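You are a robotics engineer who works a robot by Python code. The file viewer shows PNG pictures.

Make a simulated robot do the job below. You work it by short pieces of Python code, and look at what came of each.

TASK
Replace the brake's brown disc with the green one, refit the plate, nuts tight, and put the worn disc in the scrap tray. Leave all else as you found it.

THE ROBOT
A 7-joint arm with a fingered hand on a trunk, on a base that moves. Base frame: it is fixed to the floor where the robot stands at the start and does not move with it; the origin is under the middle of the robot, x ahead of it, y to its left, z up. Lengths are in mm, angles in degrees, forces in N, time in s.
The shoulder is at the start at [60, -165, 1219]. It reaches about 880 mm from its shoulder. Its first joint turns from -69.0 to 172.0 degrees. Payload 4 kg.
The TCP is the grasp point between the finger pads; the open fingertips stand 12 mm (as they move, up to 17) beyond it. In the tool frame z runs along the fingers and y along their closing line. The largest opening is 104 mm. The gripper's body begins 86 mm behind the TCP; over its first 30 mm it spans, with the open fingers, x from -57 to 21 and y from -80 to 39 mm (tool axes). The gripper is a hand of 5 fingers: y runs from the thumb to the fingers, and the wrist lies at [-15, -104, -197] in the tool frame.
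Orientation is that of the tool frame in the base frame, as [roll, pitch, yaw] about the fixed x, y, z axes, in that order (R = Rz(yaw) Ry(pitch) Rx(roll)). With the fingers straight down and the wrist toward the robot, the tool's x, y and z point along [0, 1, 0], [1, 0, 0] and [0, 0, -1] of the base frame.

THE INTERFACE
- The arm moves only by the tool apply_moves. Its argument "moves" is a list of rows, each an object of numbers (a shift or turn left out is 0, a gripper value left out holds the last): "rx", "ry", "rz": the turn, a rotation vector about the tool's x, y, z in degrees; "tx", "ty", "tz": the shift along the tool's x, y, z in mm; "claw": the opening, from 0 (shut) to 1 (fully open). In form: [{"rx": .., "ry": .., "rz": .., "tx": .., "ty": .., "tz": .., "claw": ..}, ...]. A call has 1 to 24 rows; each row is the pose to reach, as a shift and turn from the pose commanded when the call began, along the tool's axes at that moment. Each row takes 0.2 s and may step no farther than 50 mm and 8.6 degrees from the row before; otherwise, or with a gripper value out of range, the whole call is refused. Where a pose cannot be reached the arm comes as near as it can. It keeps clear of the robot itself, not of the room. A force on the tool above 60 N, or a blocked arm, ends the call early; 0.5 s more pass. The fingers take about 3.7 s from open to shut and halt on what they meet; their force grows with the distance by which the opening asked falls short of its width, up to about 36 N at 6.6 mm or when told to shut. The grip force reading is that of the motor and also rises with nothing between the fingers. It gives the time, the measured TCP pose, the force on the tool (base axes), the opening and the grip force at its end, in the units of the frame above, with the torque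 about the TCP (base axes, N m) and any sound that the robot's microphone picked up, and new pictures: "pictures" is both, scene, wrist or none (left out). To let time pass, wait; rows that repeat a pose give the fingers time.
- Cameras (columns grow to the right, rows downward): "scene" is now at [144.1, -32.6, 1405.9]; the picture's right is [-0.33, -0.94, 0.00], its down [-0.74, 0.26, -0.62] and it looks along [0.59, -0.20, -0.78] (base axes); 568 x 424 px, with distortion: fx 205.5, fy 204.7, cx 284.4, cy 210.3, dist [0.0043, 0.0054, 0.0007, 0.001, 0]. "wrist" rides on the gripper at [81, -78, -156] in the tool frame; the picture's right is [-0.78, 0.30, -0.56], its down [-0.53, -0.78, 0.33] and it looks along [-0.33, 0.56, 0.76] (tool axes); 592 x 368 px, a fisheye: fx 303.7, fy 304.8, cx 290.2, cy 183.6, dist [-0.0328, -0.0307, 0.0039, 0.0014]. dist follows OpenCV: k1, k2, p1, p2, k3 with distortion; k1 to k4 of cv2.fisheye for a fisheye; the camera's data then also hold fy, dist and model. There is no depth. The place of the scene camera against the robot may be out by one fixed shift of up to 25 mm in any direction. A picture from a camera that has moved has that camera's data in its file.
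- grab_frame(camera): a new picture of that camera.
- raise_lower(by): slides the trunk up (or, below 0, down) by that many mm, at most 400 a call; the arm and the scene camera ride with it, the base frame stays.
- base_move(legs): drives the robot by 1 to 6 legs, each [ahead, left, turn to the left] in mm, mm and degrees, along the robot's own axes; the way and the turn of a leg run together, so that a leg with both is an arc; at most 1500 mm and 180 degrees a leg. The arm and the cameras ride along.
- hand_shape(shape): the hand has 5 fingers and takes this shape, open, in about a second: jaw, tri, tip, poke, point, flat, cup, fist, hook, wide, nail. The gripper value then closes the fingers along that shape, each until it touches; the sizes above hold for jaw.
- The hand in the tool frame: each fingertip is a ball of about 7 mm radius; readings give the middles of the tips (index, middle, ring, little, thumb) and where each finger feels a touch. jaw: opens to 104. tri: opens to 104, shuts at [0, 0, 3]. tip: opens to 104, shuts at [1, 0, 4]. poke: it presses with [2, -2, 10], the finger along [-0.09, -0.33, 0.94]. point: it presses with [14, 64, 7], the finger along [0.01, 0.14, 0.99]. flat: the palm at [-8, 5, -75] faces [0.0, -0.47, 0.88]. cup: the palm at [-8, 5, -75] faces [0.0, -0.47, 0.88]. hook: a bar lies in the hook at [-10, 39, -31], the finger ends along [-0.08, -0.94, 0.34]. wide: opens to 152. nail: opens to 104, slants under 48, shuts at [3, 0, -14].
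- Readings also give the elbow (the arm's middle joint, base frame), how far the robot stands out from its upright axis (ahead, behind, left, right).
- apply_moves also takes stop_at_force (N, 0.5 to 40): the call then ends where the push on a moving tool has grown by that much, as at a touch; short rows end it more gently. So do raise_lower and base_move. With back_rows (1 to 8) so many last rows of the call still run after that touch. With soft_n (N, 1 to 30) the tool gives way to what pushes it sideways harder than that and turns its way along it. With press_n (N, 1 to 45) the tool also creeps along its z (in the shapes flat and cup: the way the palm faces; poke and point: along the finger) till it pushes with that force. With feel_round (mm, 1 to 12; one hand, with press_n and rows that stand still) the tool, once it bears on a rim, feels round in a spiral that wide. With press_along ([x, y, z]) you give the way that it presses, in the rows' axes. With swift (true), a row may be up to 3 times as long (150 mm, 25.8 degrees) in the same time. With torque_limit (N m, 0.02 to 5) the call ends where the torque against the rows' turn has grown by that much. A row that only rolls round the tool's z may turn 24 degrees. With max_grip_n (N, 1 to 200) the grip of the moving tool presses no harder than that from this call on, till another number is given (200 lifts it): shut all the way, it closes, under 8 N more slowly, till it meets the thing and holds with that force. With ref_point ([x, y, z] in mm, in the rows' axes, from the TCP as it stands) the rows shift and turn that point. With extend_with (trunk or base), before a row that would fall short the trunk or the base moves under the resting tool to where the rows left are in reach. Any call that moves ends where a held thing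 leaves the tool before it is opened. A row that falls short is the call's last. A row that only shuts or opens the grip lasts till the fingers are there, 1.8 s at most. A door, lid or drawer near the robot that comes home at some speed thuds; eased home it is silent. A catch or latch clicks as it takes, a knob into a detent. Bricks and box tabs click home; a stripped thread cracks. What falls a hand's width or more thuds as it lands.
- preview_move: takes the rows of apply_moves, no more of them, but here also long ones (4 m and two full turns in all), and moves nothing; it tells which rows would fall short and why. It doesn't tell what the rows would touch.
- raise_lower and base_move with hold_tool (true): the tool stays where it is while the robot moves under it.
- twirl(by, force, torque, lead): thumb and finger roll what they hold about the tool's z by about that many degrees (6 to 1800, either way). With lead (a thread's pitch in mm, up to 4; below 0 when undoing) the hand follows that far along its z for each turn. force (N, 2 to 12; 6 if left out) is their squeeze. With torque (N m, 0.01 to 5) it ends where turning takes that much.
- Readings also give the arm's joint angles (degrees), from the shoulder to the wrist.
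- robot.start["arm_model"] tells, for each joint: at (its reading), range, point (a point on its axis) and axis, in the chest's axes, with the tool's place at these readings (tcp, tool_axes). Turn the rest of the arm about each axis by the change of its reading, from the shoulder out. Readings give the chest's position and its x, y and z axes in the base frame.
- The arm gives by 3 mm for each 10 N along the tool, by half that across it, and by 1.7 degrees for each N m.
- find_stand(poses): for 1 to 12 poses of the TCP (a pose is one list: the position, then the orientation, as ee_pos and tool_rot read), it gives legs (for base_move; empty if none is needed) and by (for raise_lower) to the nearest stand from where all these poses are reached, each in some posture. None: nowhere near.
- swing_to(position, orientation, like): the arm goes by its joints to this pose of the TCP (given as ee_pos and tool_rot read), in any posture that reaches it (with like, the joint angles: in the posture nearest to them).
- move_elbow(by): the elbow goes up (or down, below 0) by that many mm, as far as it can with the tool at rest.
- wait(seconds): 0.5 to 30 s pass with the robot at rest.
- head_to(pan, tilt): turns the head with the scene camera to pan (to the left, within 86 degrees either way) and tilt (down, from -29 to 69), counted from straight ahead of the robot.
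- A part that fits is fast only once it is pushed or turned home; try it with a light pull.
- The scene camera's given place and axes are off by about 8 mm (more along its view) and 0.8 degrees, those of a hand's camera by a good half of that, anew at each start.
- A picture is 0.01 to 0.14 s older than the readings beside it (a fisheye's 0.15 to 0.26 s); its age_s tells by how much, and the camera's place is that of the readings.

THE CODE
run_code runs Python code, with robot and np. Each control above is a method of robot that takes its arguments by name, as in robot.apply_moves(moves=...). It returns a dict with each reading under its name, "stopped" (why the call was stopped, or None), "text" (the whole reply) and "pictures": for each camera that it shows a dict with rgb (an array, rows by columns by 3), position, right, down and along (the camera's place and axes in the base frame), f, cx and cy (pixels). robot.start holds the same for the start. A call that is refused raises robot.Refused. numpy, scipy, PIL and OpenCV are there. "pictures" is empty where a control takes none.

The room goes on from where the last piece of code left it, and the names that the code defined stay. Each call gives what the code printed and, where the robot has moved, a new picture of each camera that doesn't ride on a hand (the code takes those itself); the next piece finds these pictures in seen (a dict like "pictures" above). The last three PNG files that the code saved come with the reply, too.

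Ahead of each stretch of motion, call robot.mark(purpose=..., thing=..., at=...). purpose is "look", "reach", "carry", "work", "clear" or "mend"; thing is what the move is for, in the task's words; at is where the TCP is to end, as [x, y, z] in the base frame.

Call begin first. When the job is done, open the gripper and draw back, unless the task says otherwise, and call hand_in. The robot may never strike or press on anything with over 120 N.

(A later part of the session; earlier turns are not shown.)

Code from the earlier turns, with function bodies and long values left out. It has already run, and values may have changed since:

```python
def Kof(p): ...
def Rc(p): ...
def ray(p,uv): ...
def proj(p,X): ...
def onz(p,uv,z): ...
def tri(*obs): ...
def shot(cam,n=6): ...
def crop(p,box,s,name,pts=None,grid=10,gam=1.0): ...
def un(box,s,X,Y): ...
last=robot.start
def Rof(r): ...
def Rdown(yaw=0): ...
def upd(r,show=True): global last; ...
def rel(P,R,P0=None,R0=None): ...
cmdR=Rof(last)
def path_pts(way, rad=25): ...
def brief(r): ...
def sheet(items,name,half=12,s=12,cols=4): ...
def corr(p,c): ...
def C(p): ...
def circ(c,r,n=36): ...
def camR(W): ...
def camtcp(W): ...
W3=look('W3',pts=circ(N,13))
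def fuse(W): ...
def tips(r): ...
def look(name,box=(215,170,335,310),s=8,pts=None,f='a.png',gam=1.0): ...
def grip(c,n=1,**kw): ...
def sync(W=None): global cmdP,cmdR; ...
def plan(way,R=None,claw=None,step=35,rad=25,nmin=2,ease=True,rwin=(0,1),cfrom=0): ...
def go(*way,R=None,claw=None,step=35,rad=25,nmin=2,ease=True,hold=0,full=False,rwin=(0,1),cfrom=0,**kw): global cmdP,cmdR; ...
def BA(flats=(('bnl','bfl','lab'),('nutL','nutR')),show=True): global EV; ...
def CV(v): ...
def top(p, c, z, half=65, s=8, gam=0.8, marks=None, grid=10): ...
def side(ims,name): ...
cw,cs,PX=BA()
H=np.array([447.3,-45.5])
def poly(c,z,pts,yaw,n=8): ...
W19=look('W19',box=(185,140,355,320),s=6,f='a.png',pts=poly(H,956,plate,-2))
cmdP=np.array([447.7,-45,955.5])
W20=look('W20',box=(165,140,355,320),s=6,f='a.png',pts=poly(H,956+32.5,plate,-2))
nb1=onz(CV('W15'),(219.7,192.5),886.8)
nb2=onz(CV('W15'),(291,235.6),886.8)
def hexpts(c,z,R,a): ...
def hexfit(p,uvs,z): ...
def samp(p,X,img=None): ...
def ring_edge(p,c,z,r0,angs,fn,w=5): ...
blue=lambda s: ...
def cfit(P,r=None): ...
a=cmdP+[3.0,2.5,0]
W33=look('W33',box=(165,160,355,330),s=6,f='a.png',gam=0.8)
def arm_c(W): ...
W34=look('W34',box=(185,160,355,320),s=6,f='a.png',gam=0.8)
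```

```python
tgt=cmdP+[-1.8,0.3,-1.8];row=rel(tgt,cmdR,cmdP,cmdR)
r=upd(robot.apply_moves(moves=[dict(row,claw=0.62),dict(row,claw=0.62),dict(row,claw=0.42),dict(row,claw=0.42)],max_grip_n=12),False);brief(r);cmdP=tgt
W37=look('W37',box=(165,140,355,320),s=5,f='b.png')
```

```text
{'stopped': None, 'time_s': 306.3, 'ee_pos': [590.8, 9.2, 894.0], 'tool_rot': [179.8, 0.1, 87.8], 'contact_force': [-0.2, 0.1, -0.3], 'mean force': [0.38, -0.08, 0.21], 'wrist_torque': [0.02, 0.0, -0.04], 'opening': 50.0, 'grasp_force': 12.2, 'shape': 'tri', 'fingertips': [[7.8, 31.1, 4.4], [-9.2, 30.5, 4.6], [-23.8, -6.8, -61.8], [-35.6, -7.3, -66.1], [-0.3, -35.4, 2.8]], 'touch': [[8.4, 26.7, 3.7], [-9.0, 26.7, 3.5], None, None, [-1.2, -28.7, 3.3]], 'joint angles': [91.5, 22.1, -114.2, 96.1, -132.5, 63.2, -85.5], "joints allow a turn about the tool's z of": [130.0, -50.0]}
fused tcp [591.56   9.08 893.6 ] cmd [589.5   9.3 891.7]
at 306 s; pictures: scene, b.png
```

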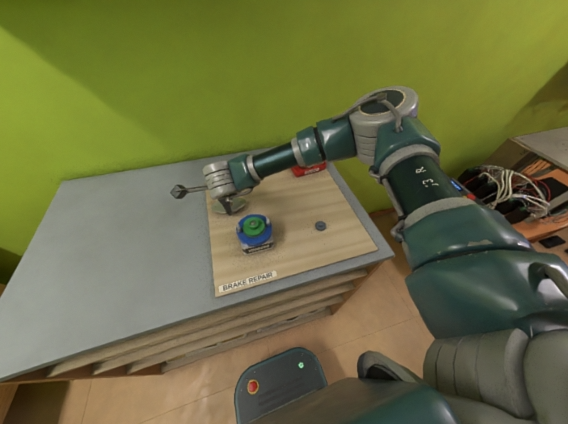

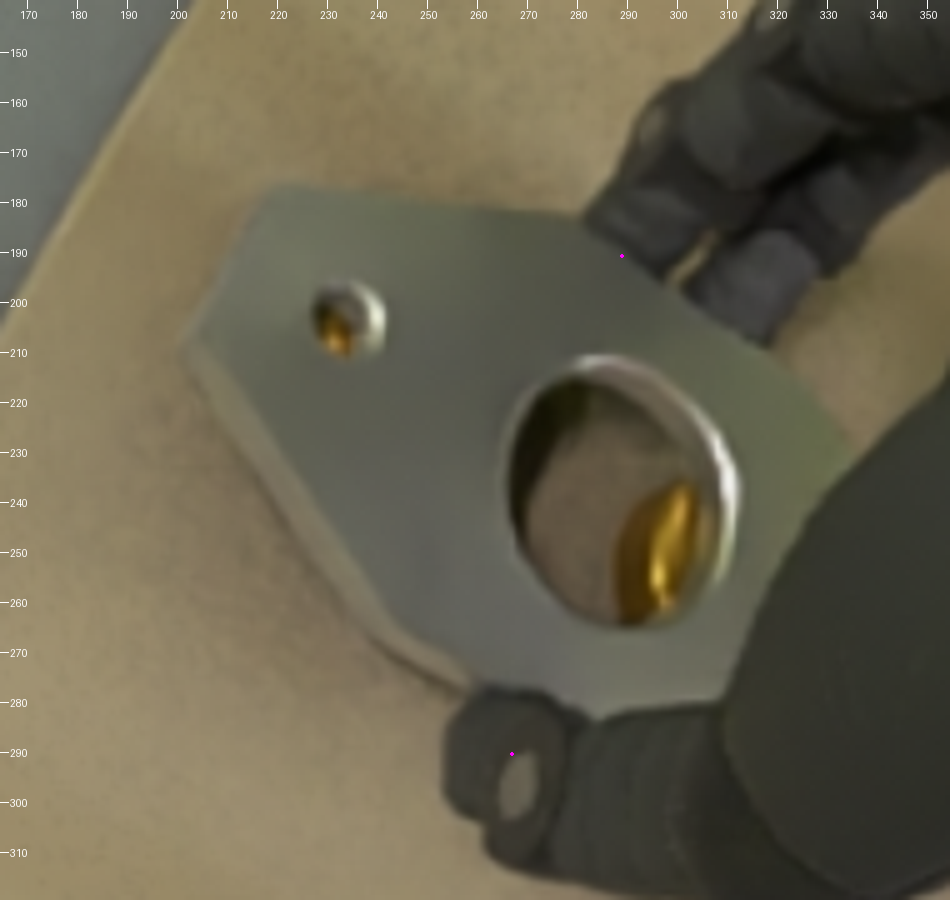

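```python
robot.mark(purpose='carry',thing='plate',at=[448,-45,955])
go([cmdP[0],cmdP[1],1000],[448.3,-45,1010],[448.3,-45,981],R=Rdown(-2),rad=35,step=28)
W38=look('W38',box=(165,140,355,330),s=6,f='a.png',gam=0.8)
print(arm_c(W38))
```

```text
{'stopped': None, 'time_s': 309.5, 'ee_pos': [449.1, -46.3, 982.0], 'tool_rot': [179.8, 0.1, 87.8], 'contact_force': [-0.7, 1.4, -0.3], 'wrist_torque': [0.01, 0.01, 0.01], 'opening': 49.8, 'grasp_force': 12.2, 'shape': 'tri', 'fingertips': [[7.8, 31.1, 4.4], [-9.2, 30.5, 4.6], [-24.3, -3.9, -65.4], [-36.6, -4.8, -71.1], [-1.1, -34.9, 3.3]], 'touch': [[7.4, 27.5, 4.1], [-8.7, 26.8, 3.8], None, None, [-0.6, -29.2, 3.2]], 'joint angles': [103.4, 38.0, -112.6, 132.3, -129.7, 79.0, -75.5], "joints allow a turn about the tool's z of": [280.0, -60.0]}
fused tcp [449.25 -45.9  981.34] cmd [448.3 -45.  981. ]
(array([447.41, -43.26]), np.float64(0.17848412845371897))
at 310 s; pictures: scene, a.png
```

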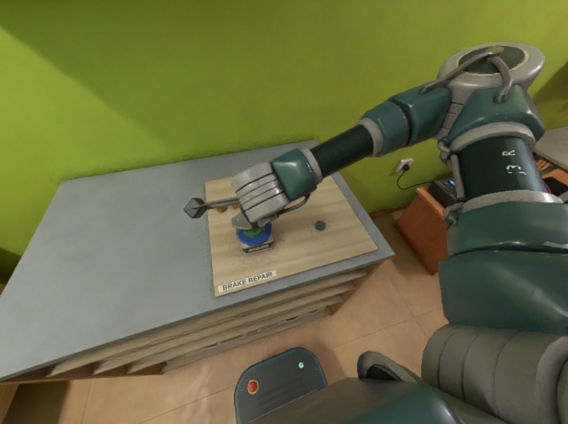

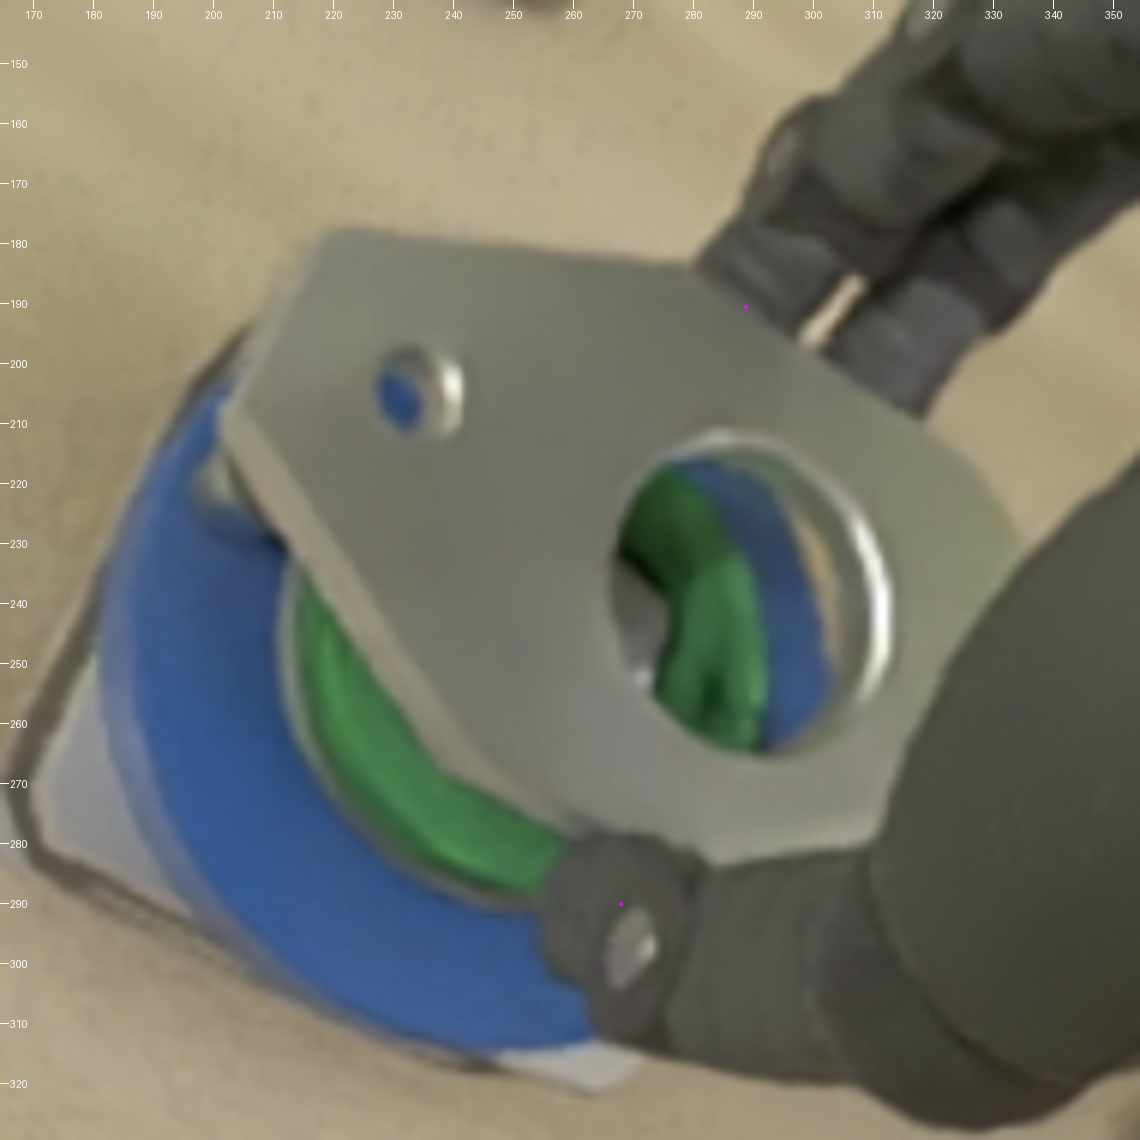

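```python
def intool(W,uv,axis,val):
    p=C(W);o=W['R'].T@(p['position']-W['P']);d=W['R'].T@ray(p,uv);return o+d*(val-o[axis])/d[axis]
for W,uv,uv2,y in((W20,(288.2,237.3),(234,203.6),0.3),(W38,(289.7,238.4),(234.6,204.6),-1.0)):
    t=intool(W,uv,1,y);z=W['P'][2]-t[2]
    a=onz(C(W),uv,z);b=onz(C(W),uv2,z)
    print(t,a,b,np.linalg.norm(b-a),np.degrees(np.arctan2(-(b-a)[0],(b-a)[1])),cfit(ring_edge(C(W),H+[0,1],939,31,np.arange(125,200,3),blue,w=6),31))
print('W19',arm_c(W19),onz(C(W19),(234,203),955.5),onz(C(W19),(288,237.3),955.5),onz(C(W19),(244.3,196),970))
side([top(C(W38),H,W38['P'][2]+1,half=58,s=6),top(C(W38),H,939,half=58,s=6,marks=circ([447.4,-43.3,0],31))],'a.png')
```

```text
[-1.43  0.3   1.73] [446.95 -45.7  987.14] [448.62  -6.19 987.14] 39.548356411348564 -2.421120841015646 (array([447.62, -43.07]), np.float64(0.20129195139964298))
[-1.42 -1.   -0.61] [448.2  -47.27 981.95] [449.81  -7.72 981.95] 39.58249257978001 -2.3363297880388063 (array([447.42, -43.29]), np.float64(0.1992294412129047))
W19 (array([448.46, -41.5 ]), np.float64(2.241054391515112)) [449.    -5.63 955.5 ] [446.94 -44.56 955.5 ] [448.29  -5.32 970.  ]
at 310 s; pictures: a.png
```

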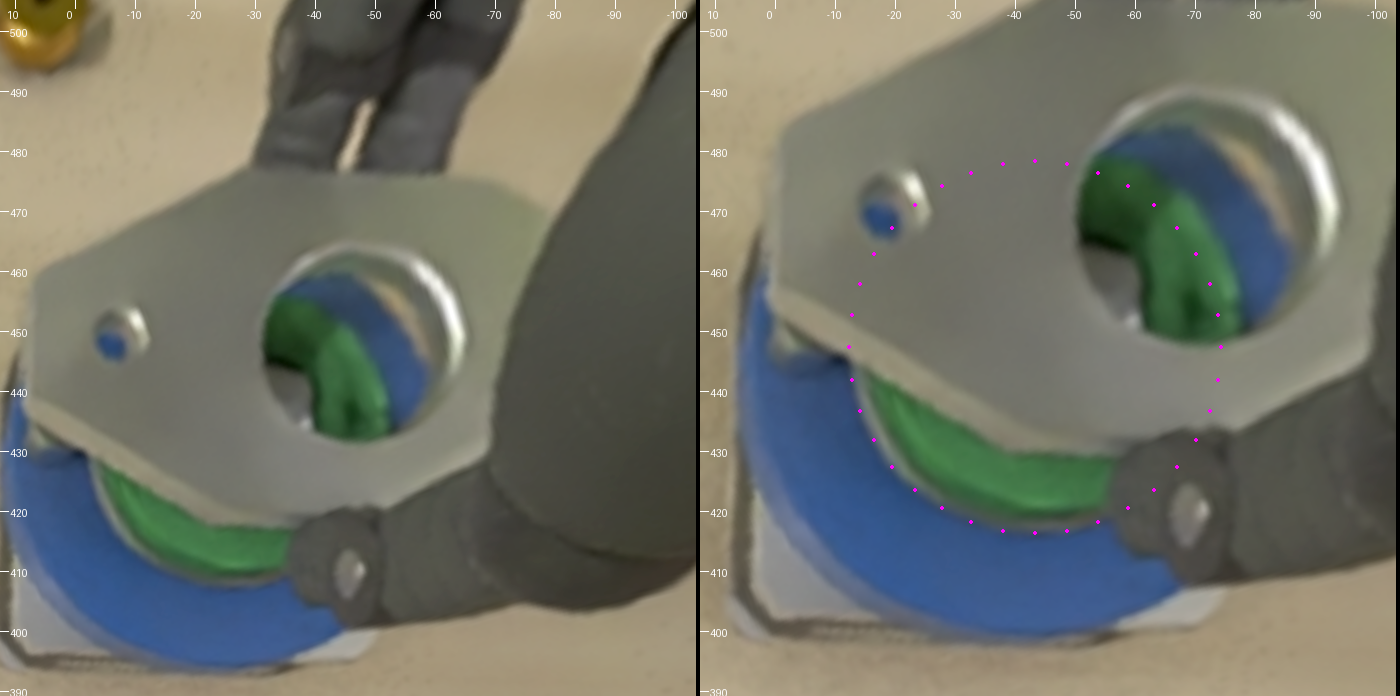

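```python
a=cmdP+[-0.5,2.6,0]
r=go([a[0],a[1],979],[a[0],a[1],966],step=2,rad=2,ease=False,stop_at_force=2.5)
W39=look('W39',box=(185,140,355,320),s=6,f='a.png',gam=0.8)
```

```text
{'stopped': "stopped in row 7: the force on the tool changed by as much as was asked; the commanded pose now lies on the row's line, as far along as the tool got", 'time_s': 311.5, 'ee_pos': [449.4, -42.8, 974.5], 'tool_rot': [179.8, 0.1, 87.8], 'contact_force': [1.2, -1.7, 0.3], 'wrist_torque': [-0.04, 0.0, -0.04], 'opening': 49.9, 'grasp_force': 12.6, 'shape': 'tri', 'fingertips': [[7.8, 31.1, 4.4], [-9.2, 30.5, 4.6], [-24.3, -3.9, -65.4], [-36.6, -4.8, -71.1], [-1.4, -34.1, 2.7]], 'touch': [[8.0, 26.7, 4.4], [-9.7, 27.0, 4.2], None, None, [-1.3, -28.9, 3.3]], 'joint angles': [103.0, 36.9, -113.7, 131.9, -130.7, 78.6, -74.3], "joints allow a turn about the tool's z of": [280.0, -60.0], 'stopped in row 7': "the force on the tool changed by as much as was asked; the commanded pose now lies on the row's line, as far along as the tool got"}
fused tcp [449.   -43.09 973.68] cmd [449.   -43.09 973.68]
at 312 s; pictures: scene, a.png
```

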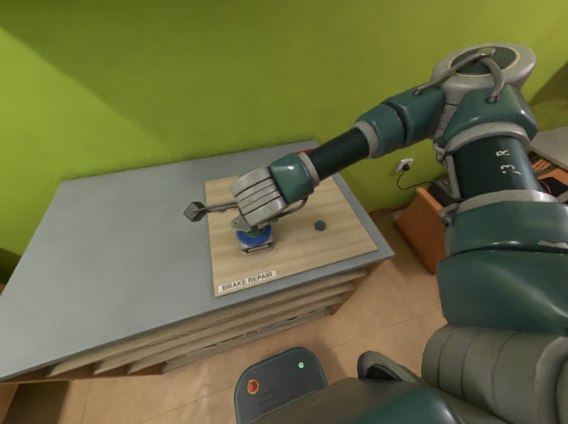

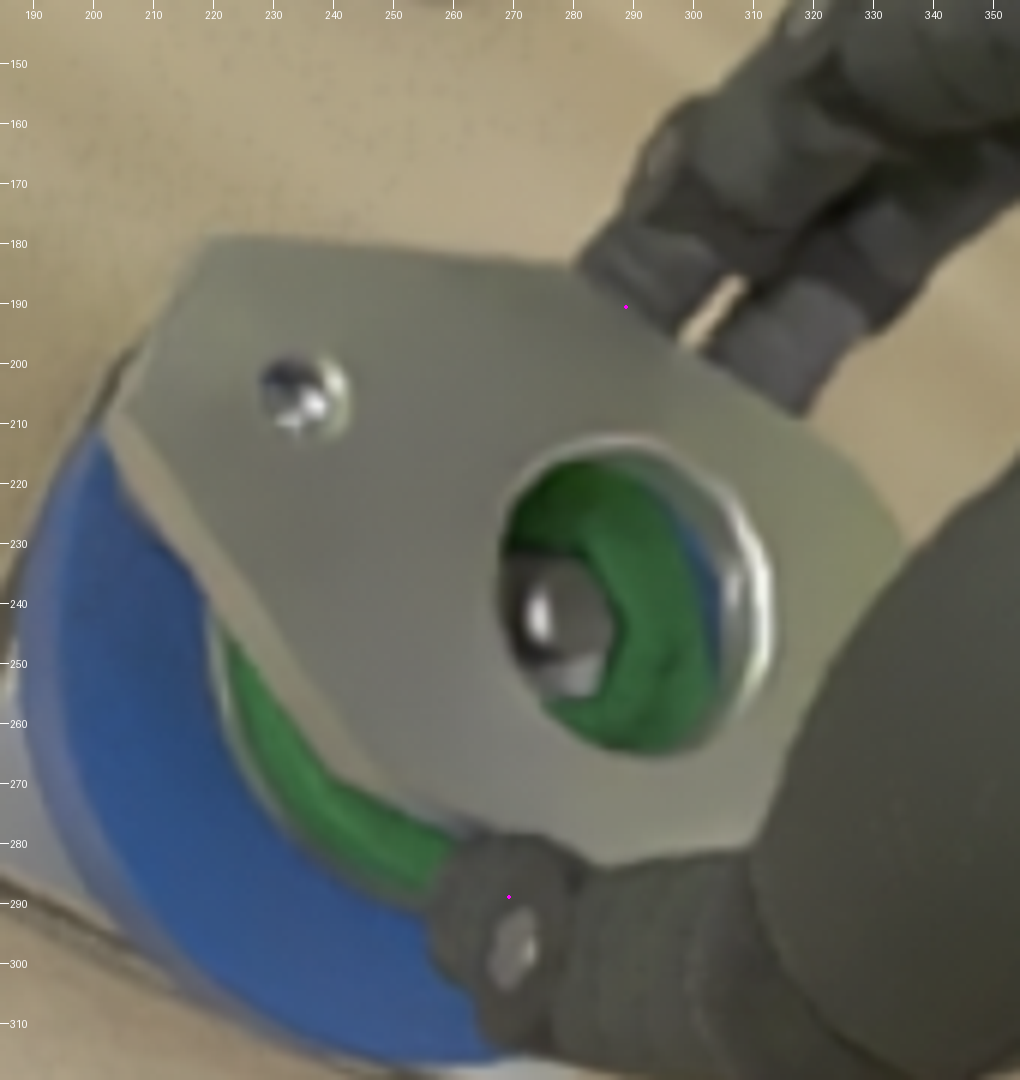

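```python
W=W39;z=W['P'][2]+2
print('shaft',cfit(ring_edge(C(W),H+[0,1],939,31,np.arange(135,200,3),blue,w=6),31))
print('hole',onz(C(W),(235.2,205),z),onz(C(W),(290.5,238.6),z),'hub',onz(C(W),(289,244),959.7),onz(C(W),(281.5,232),959.7),onz(C(W),(285,255.7),959.7))
crop(W,(218,190,252,222),22,'a.png',grid=5,pts=proj(C(W),np.r_[circ(onz(C(W),(235.2,205),z),4.5),circ(onz(C(W),(235.2,205),z)-[0,0,5.5],4.5)]))
```

```text
shaft (array([447.2 , -44.09]), np.float64(1.3145016725858694))
hole [448.85  -4.93 975.68] [447.4  -44.26 975.68] hub [451.18 -53.12 959.7 ] [456.26 -45.23 959.7 ] [442.47 -52.76 959.7 ]
at 312 s; pictures: a.png
```

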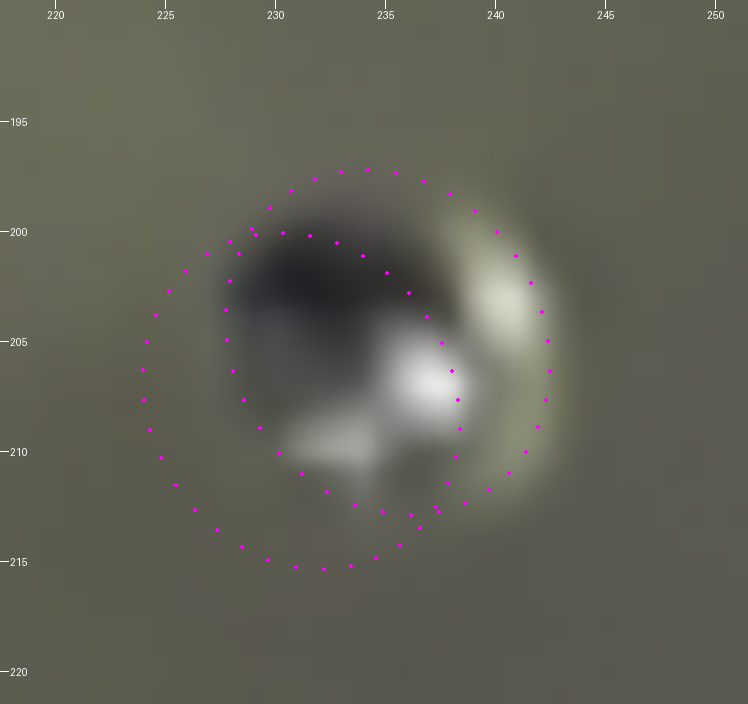

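```python
a=cmdP+[-0.2,-1.2,0]
r=go([a[0],a[1],972.5],[a[0],a[1],950],step=1.5,rad=1,ease=False,stop_at_force=5)
W40=look('W40',box=(185,140,355,320),s=6,f='a.png',gam=0.8)
```

```text
{'stopped': "stopped in row 17: the force on the tool changed by as much as was asked; the commanded pose now lies on the row's line, as far along as the tool got", 'time_s': 315.6, 'ee_pos': [448.7, -44.9, 952.9], 'tool_rot': [179.8, 0.1, 87.9], 'contact_force': [0.1, -1.4, 2.1], 'wrist_torque': [0.01, -0.02, 0.06], 'opening': 49.8, 'grasp_force': 12.6, 'shape': 'tri', 'fingertips': [[9.2, 31.5, 4.1], [-9.2, 32.3, 4.0], [-24.3, -3.9, -65.4], [-36.6, -4.8, -71.1], [-0.2, -34.6, 3.0]], 'touch': [[8.6, 26.4, 3.8], [-9.1, 27.3, 4.5], None, None, [-0.4, -29.3, 3.5]], 'joint angles': [100.3, 36.6, -115.4, 131.1, -134.5, 77.9, -73.2], "joints allow a turn about the tool's z of": [280.0, -60.0], 'stopped in row 17': "the force on the tool changed by as much as was asked; the commanded pose now lies on the row's line, as far along as the tool got"}
fused tcp [448.16 -44.22 952.4 ] cmd [448.16 -44.22 952.4 ]
at 316 s; pictures: scene, a.png
```

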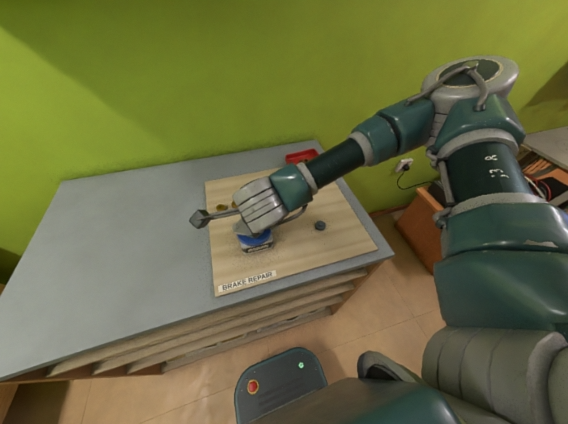

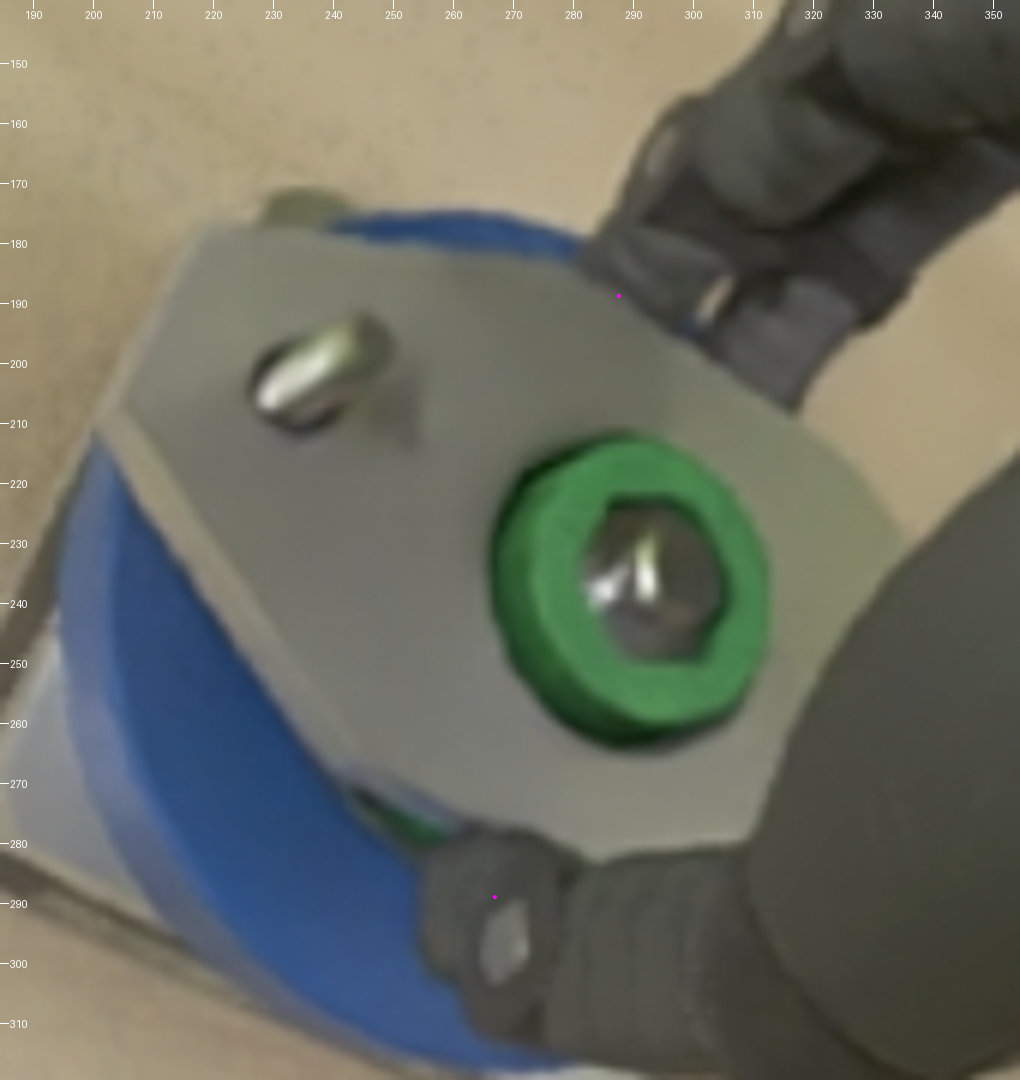

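```python
robot.mark(purpose='clear',thing='plate',at=[448,-44,952.5])
grip(0.64)
W41=look('W41',box=(185,140,355,320),s=5,f='a.png',gam=0.8)
robot.mark(purpose='reach',thing='left nut',at=[591,35,884])
go([448.2,-44.2,1005],[591,35,985],[591,35,925],R=Rdown(0),rad=40)
upd(robot.hand_shape(shape='tip'),False);brief(last)
W42=look('W42',box=(185,170,355,320),s=6,f='b.png',pts=np.r_[circ(nb1,13),circ(nb2,13)])
```

```text
{'stopped': None, 'time_s': 317.1, 'ee_pos': [449.3, -44.3, 952.0], 'tool_rot': [179.8, 0.1, 87.8], 'contact_force': [0.3, -0.3, -0.1], 'mean force': [0.29, -0.83, 0.67], 'wrist_torque': [0.02, -0.02, 0.01], 'opening': 66.6, 'grasp_force': 0.1, 'shape': 'tri', 'fingertips': [[8.2, 40.0, 4.4], [-7.8, 39.3, 3.7], [-24.6, -7.2, -56.0], [-35.5, -9.1, -62.4], [-0.1, -42.4, 3.3]], 'joint angles': [100.2, 36.6, -115.4, 131.2, -134.5, 78.0, -73.0], "joints allow a turn about the tool's z of": [280.0, -60.0]}
fused tcp [449.29 -43.79 952.28] cmd [448.16 -44.22 952.4 ]
{'stopped': None, 'time_s': 319.8, 'ee_pos': [591.4, 35.8, 925.7], 'tool_rot': [179.9, -0.3, 89.7], 'contact_force': [-0.2, -0.2, 0.6], 'wrist_torque': [0.0, -0.01, 0.01], 'opening': 66.3, 'grasp_force': 0.1, 'shape': 'tri', 'fingertips': [[8.2, 40.0, 4.4], [-7.8, 39.3, 3.7], [-24.7, -7.5, -54.7], [-36.7, -9.1, -62.5], [0.1, -40.9, 2.2]], 'joint angles': [94.7, 19.6, -112.4, 95.9, -128.0, 64.3, -87.9], "joints allow a turn about the tool's z of": [130.0, -50.0]}
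{'stopped': None, 'time_s': 320.7, 'ee_pos': [590.4, 36.2, 923.8], 'tool_rot': [179.9, -0.3, 89.7], 'contact_force': [0.5, 0.1, 0.4], 'wrist_torque': [-0.03, 0.03, -0.02], 'opening': 90.2, 'grasp_force': 0.1, 'shape': 'tip', 'fingertips': [[0.7, 59.2, 2.4], [-8.9, -3.9, -44.8], [-24.7, -7.5, -54.7], [-36.7, -9.1, -62.5], [-0.6, -59.3, 0.9]], 'joint angles': [94.7, 19.6, -112.4, 95.9, -128.0, 64.3, -88.0]}
fused tcp [590.81  35.98 924.46] cmd [591.  35. 925.]
at 322 s; pictures: scene, a.png, b.png
```

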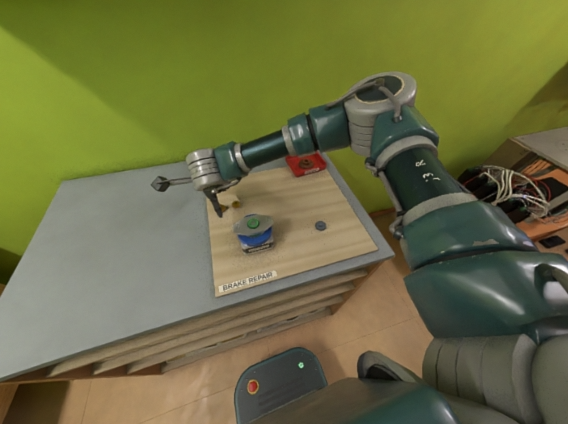

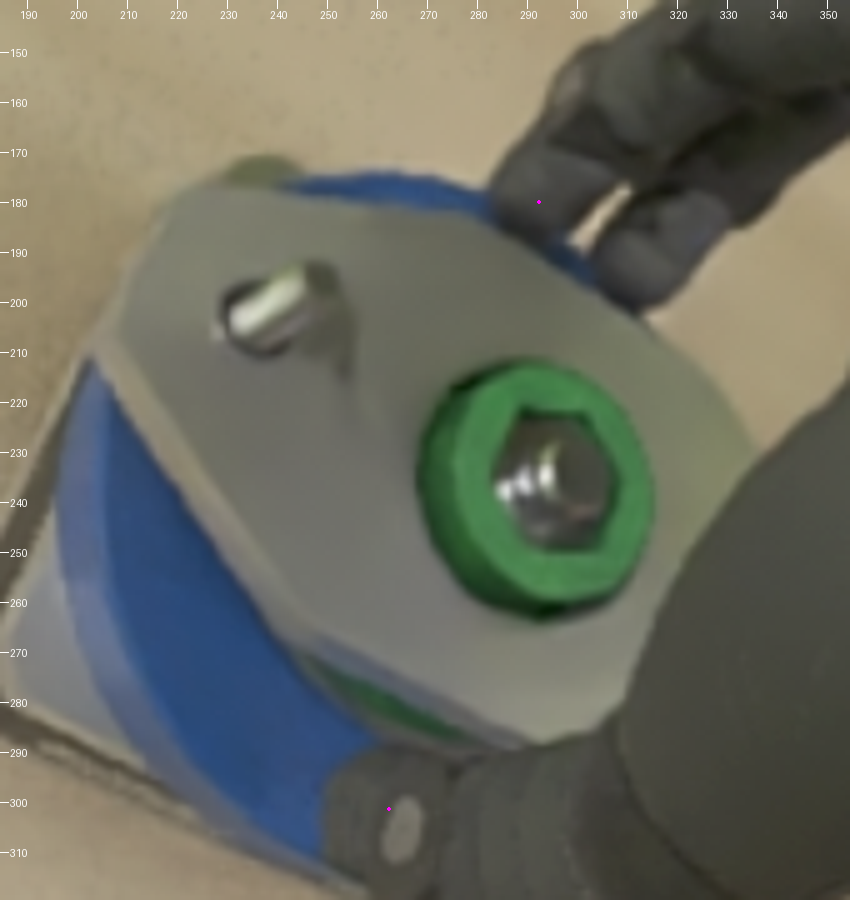

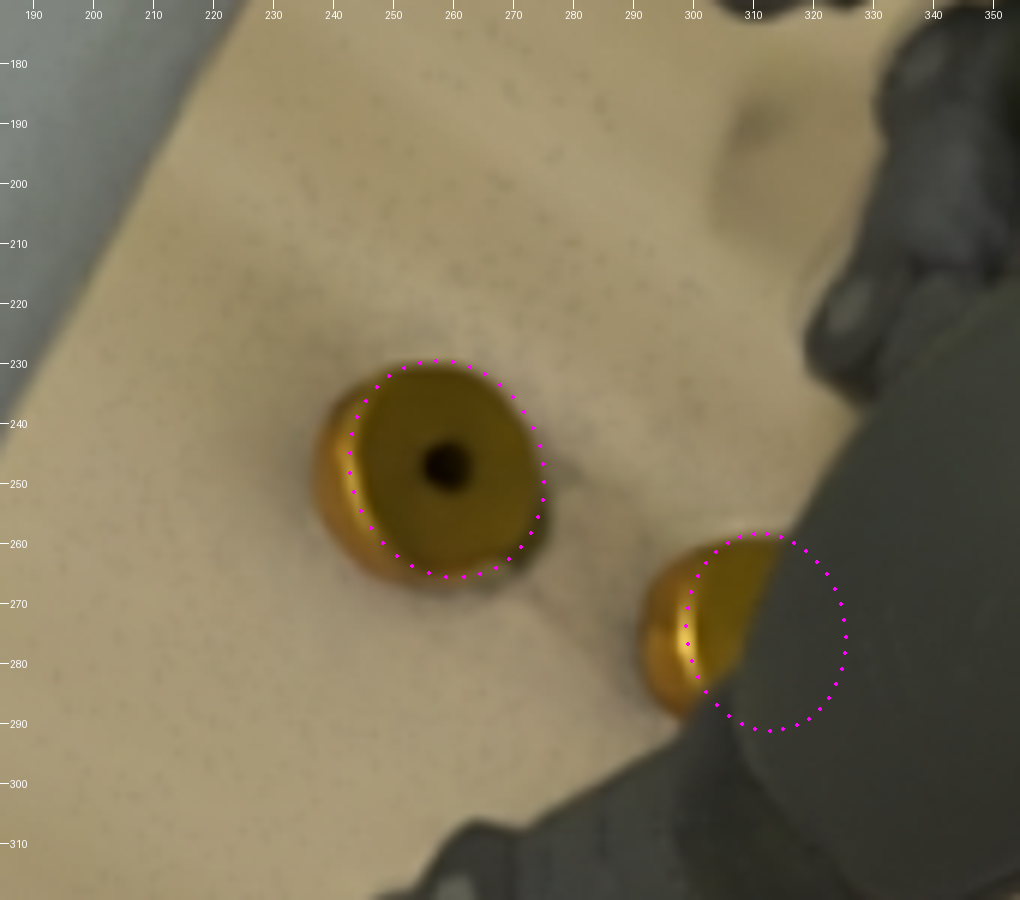

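```python
go([591.6,33.8,900],[591.6,33.8,883.8],claw=0.38,step=10,stop_at_force=4)
W43=look('W43',f='a.png',pts=circ(nb1,13))
```

```text
{'stopped': None, 'time_s': 326.0, 'ee_pos': [591.9, 35.4, 884.3], 'tool_rot': [-179.9, -0.2, 90.3], 'contact_force': [0.0, 0.0, 0.4], 'wrist_torque': [0.01, 0.01, -0.03], 'opening': 40.1, 'grasp_force': 0.0, 'shape': 'tip', 'fingertips': [[0.3, 26.4, 4.1], [-7.6, -4.2, -47.4], [-24.7, -7.5, -54.7], [-36.7, -9.1, -62.5], [0.0, -27.2, 2.6]], 'joint angles': [90.4, 18.6, -114.3, 93.2, -132.3, 61.6, -86.4], "joints allow a turn about the tool's z of": [120.0, -40.0]}
fused tcp [592.23  34.9  883.46] cmd [591.6  33.8 883.8]
at 326 s; pictures: scene, a.png
```

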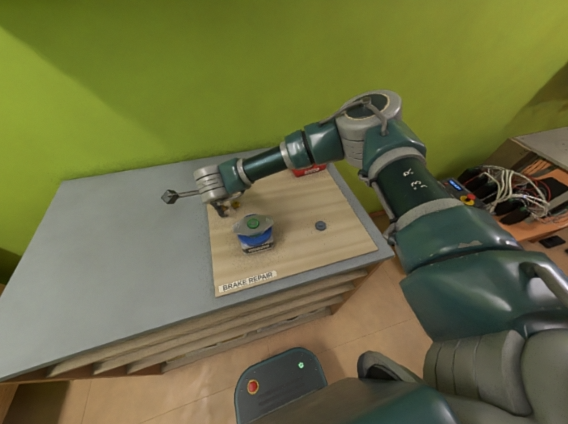

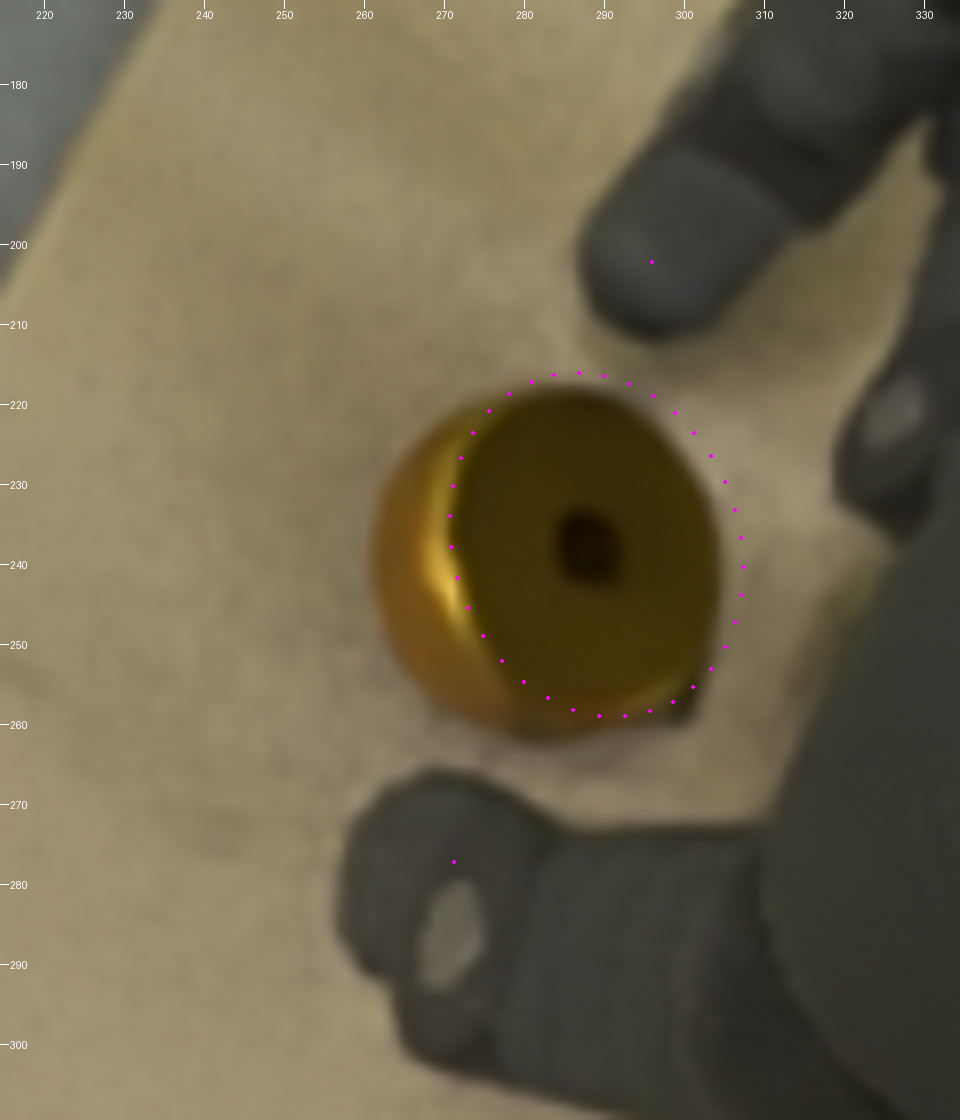

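```python
tgt=cmdP+[-1.3,0,0];row=rel(tgt,cmdR,cmdP,cmdR)
r=upd(robot.apply_moves(moves=[dict(row,claw=0.12)]*2,max_grip_n=9),False);brief(r);cmdP=tgt
assert r['grasp_force']>5 and r['opening']>16
W44=look('W44',f='a.png')
robot.mark(purpose='carry',thing='left nut',at=[450,-6.5,976])
go([cmdP[0],cmdP[1],1005],[449.8,-6.3,1015],[449.8,-6.3,992],rad=35,step=30)
W45=look('W45',f='b.png',pts=[PX['studL']],gam=0.8)
```

```text
{'stopped': None, 'time_s': 326.9, 'ee_pos': [591.1, 34.2, 884.6], 'tool_rot': [-180.0, -0.2, 90.3], 'contact_force': [-0.5, 0.6, -0.3], 'wrist_torque': [0.05, -0.01, -0.01], 'opening': 25.1, 'grasp_force': 8.8, 'shape': 'tip', 'fingertips': [[0.8, 17.4, 3.9], [-8.0, -4.6, -49.5], [-24.8, -7.1, -56.7], [-35.9, -7.1, -63.6], [-0.1, -18.1, 2.6]], 'touch': [[1.1, 12.8, 3.2], None, None, None, [-0.6, -11.9, 1.7]], 'joint angles': [90.5, 18.7, -114.3, 93.5, -132.4, 61.7, -86.3], "joints allow a turn about the tool's z of": [120.0, -40.0]}
fused tcp [590.95  34.75 884.32] cmd [590.3  33.8 883.8]
{'stopped': None, 'time_s': 330.3, 'ee_pos': [449.4, -6.1, 989.8], 'tool_rot': [179.9, 0.0, 90.3], 'contact_force': [-0.6, -1.3, -1.0], 'wrist_torque': [0.01, 0.0, -0.01], 'opening': 23.7, 'grasp_force': 8.8, 'shape': 'tip', 'fingertips': [[-0.7, 16.7, 3.5], [-7.4, -1.8, -59.8], [-24.9, -4.5, -64.9], [-37.6, -5.2, -70.6], [0.1, -17.7, 2.9]], 'touch': [[-0.3, 12.4, 3.0], None, None, None, [0.0, -12.5, 3.1]], 'joint angles': [104.2, 31.1, -110.5, 129.3, -126.2, 79.4, -74.8], "joints allow a turn about the tool's z of": [280.0, -60.0]}
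fused tcp [450.2   -5.93 990.29] cmd [449.8  -6.3 992. ]
at 330 s; pictures: scene, a.png, b.png
```

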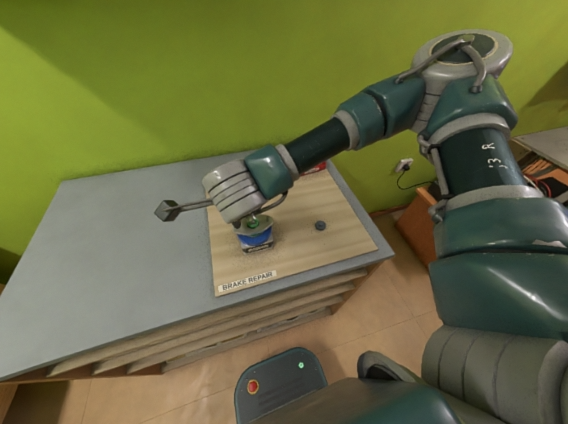

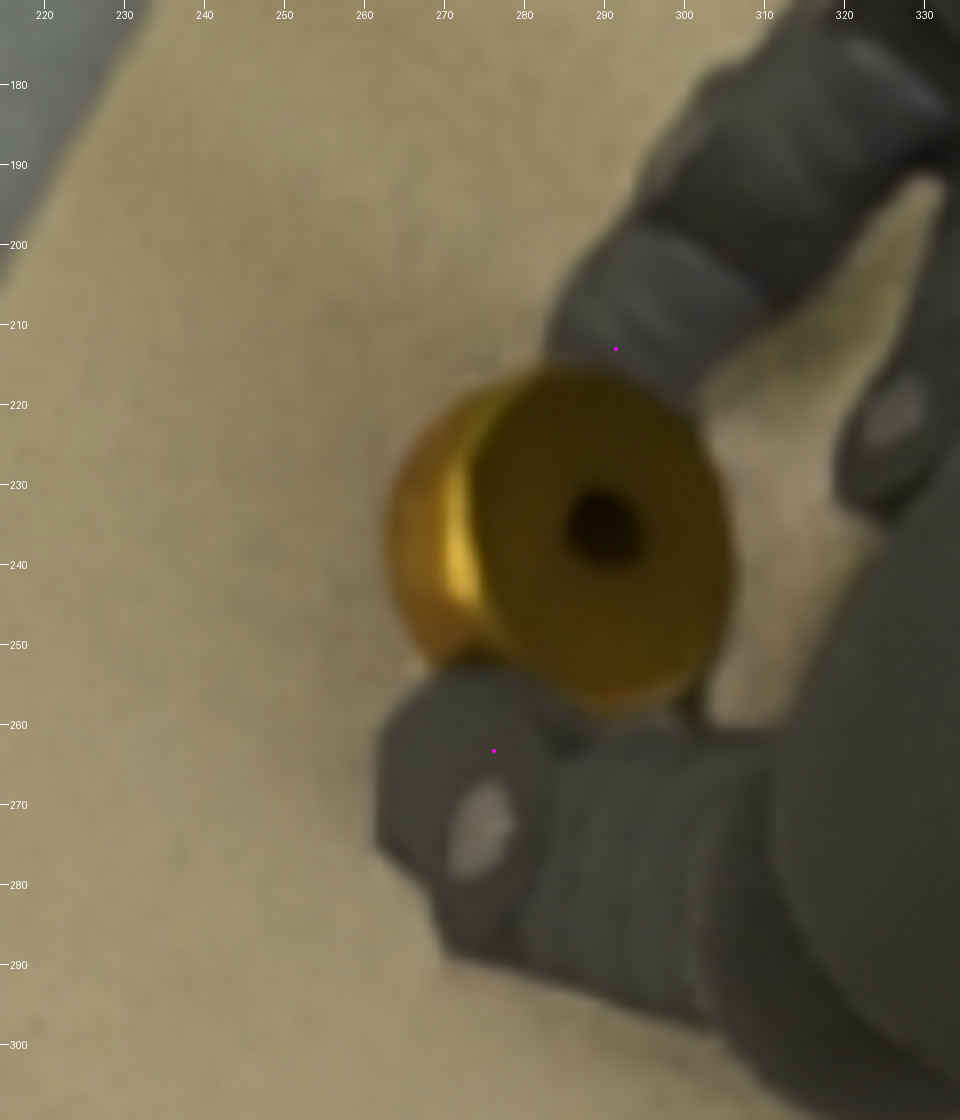

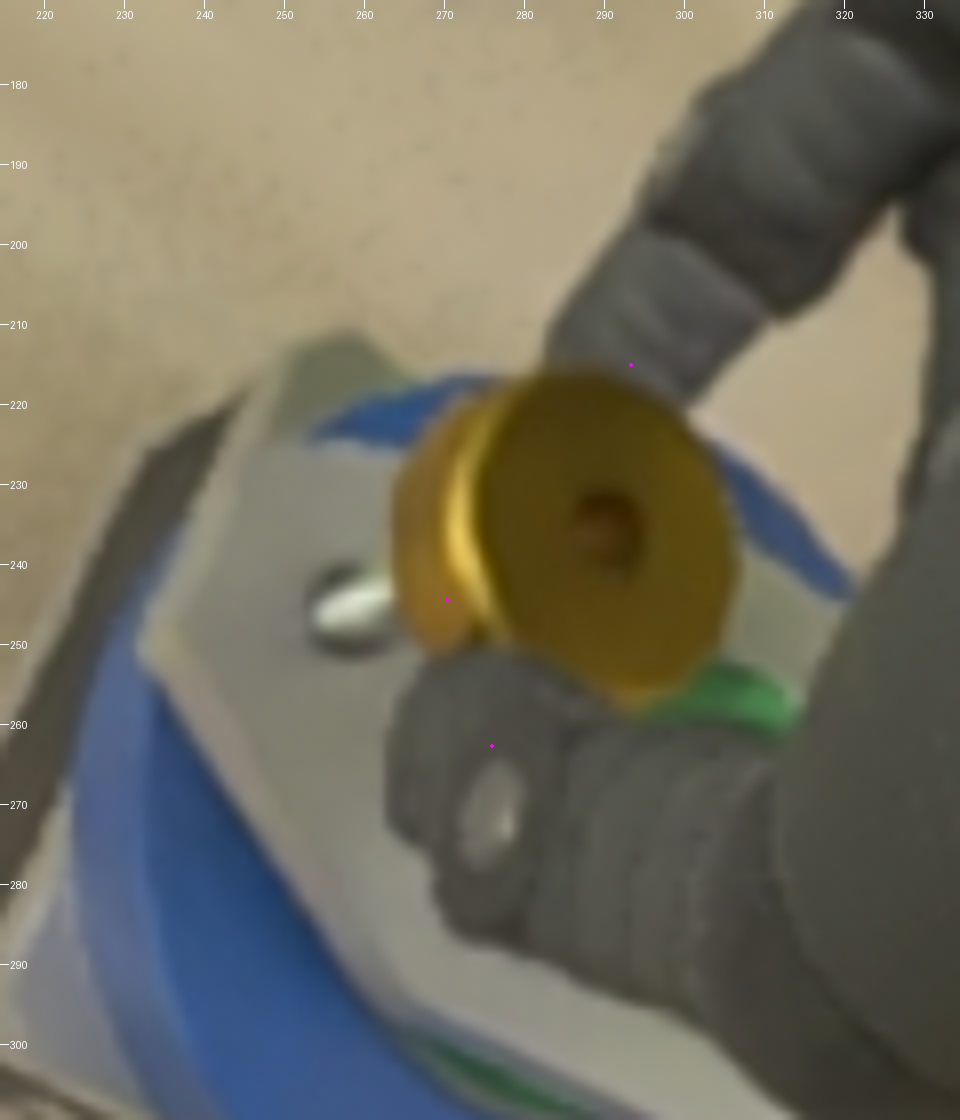

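```python
W=W45
print('hole',onz(C(W),(258.6,245.6),955.3),'nut',onz(C(W),(290.5,235.7),W['P'][2]+2.8))
print('W41 hole',onz(C(W41),(236,203.2),955.3),'stud top',onz(C(W41),(247,197),970))
print('corner now',onz(C(W),(231.3,250.5),950),' W3 corner',onz(C(W3),(246.3,245.5),950),'W3 nut',onz(C(W3),(289.8,235.6),972))
side([top(C(W),(448.5,-6),955.3,half=18,s=12,grid=5),top(C(W41),(448.5,-6),955.3,half=18,s=12,grid=5),top(C(W),(448.5,-6),W['P'][2]+2.8,half=18,s=12,grid=5)],'a.png')
```

```text
hole [449.76  -4.8  955.3 ] nut [449.92  -6.12 993.09]
W41 hole [449.81  -5.38 955.3 ] stud top [448.6   -5.35 970.  ]
corner now [438.54  10.36 950.  ]  W3 corner [438.51   8.1  950.  ] W3 nut [448.91  -6.79 972.  ]
at 330 s; pictures: a.png
```

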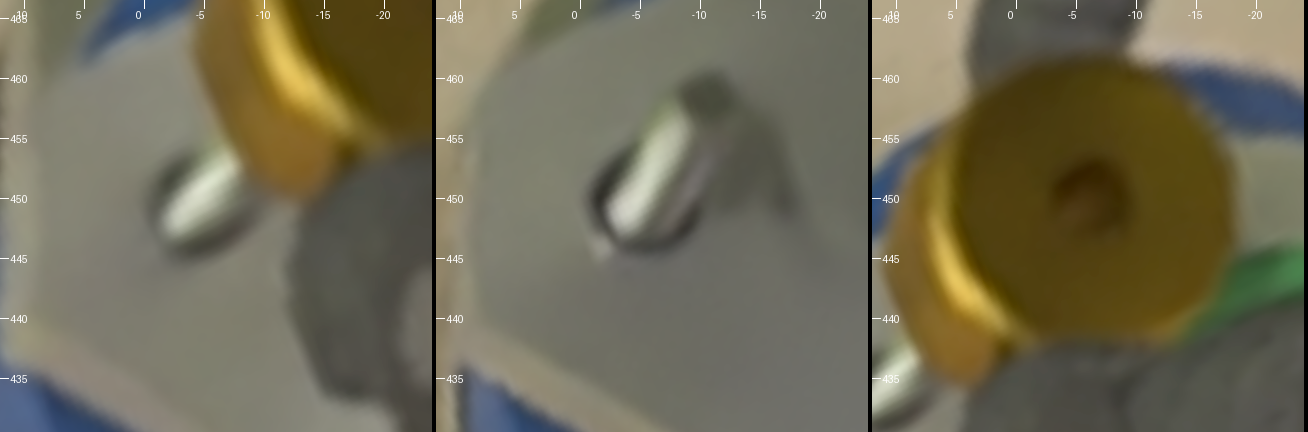

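```python
a=cmdP+[-0.7,1.0,0]
r=go([a[0],a[1],989],[a[0],a[1],970],step=1.5,rad=1,ease=False,stop_at_force=3)
W46=look('W46',f='b.png',pts=[PX['studL']],gam=0.8)
```

```text
{'stopped': "stopped in row 15: the force on the tool changed by as much as was asked; the commanded pose now lies on the row's line, as far along as the tool got", 'time_s': 334.1, 'ee_pos': [450.0, -6.3, 972.0], 'tool_rot': [179.9, 0.0, 90.2], 'contact_force': [0.7, -1.2, 1.1], 'wrist_torque': [-0.02, -0.01, -0.04], 'opening': 23.5, 'grasp_force': 9.1, 'shape': 'tip', 'fingertips': [[0.7, 17.4, 3.5], [-7.4, -1.8, -59.8], [-24.9, -4.5, -64.9], [-37.6, -5.2, -70.6], [-0.4, -18.1, 2.6]], 'touch': [[-0.1, 13.9, 3.0], None, None, None, [0.3, -12.7, 2.1]], 'joint angles': [101.9, 30.4, -111.9, 128.8, -129.4, 79.1, -73.5], "joints allow a turn about the tool's z of": [280.0, -60.0], 'stopped in row 15': "the force on the tool changed by as much as was asked; the commanded pose now lies on the row's line, as far along as the tool got"}
fused tcp [449.82  -5.68 971.75] cmd [449.82  -5.68 971.75]
at 334 s; pictures: scene, b.png
```

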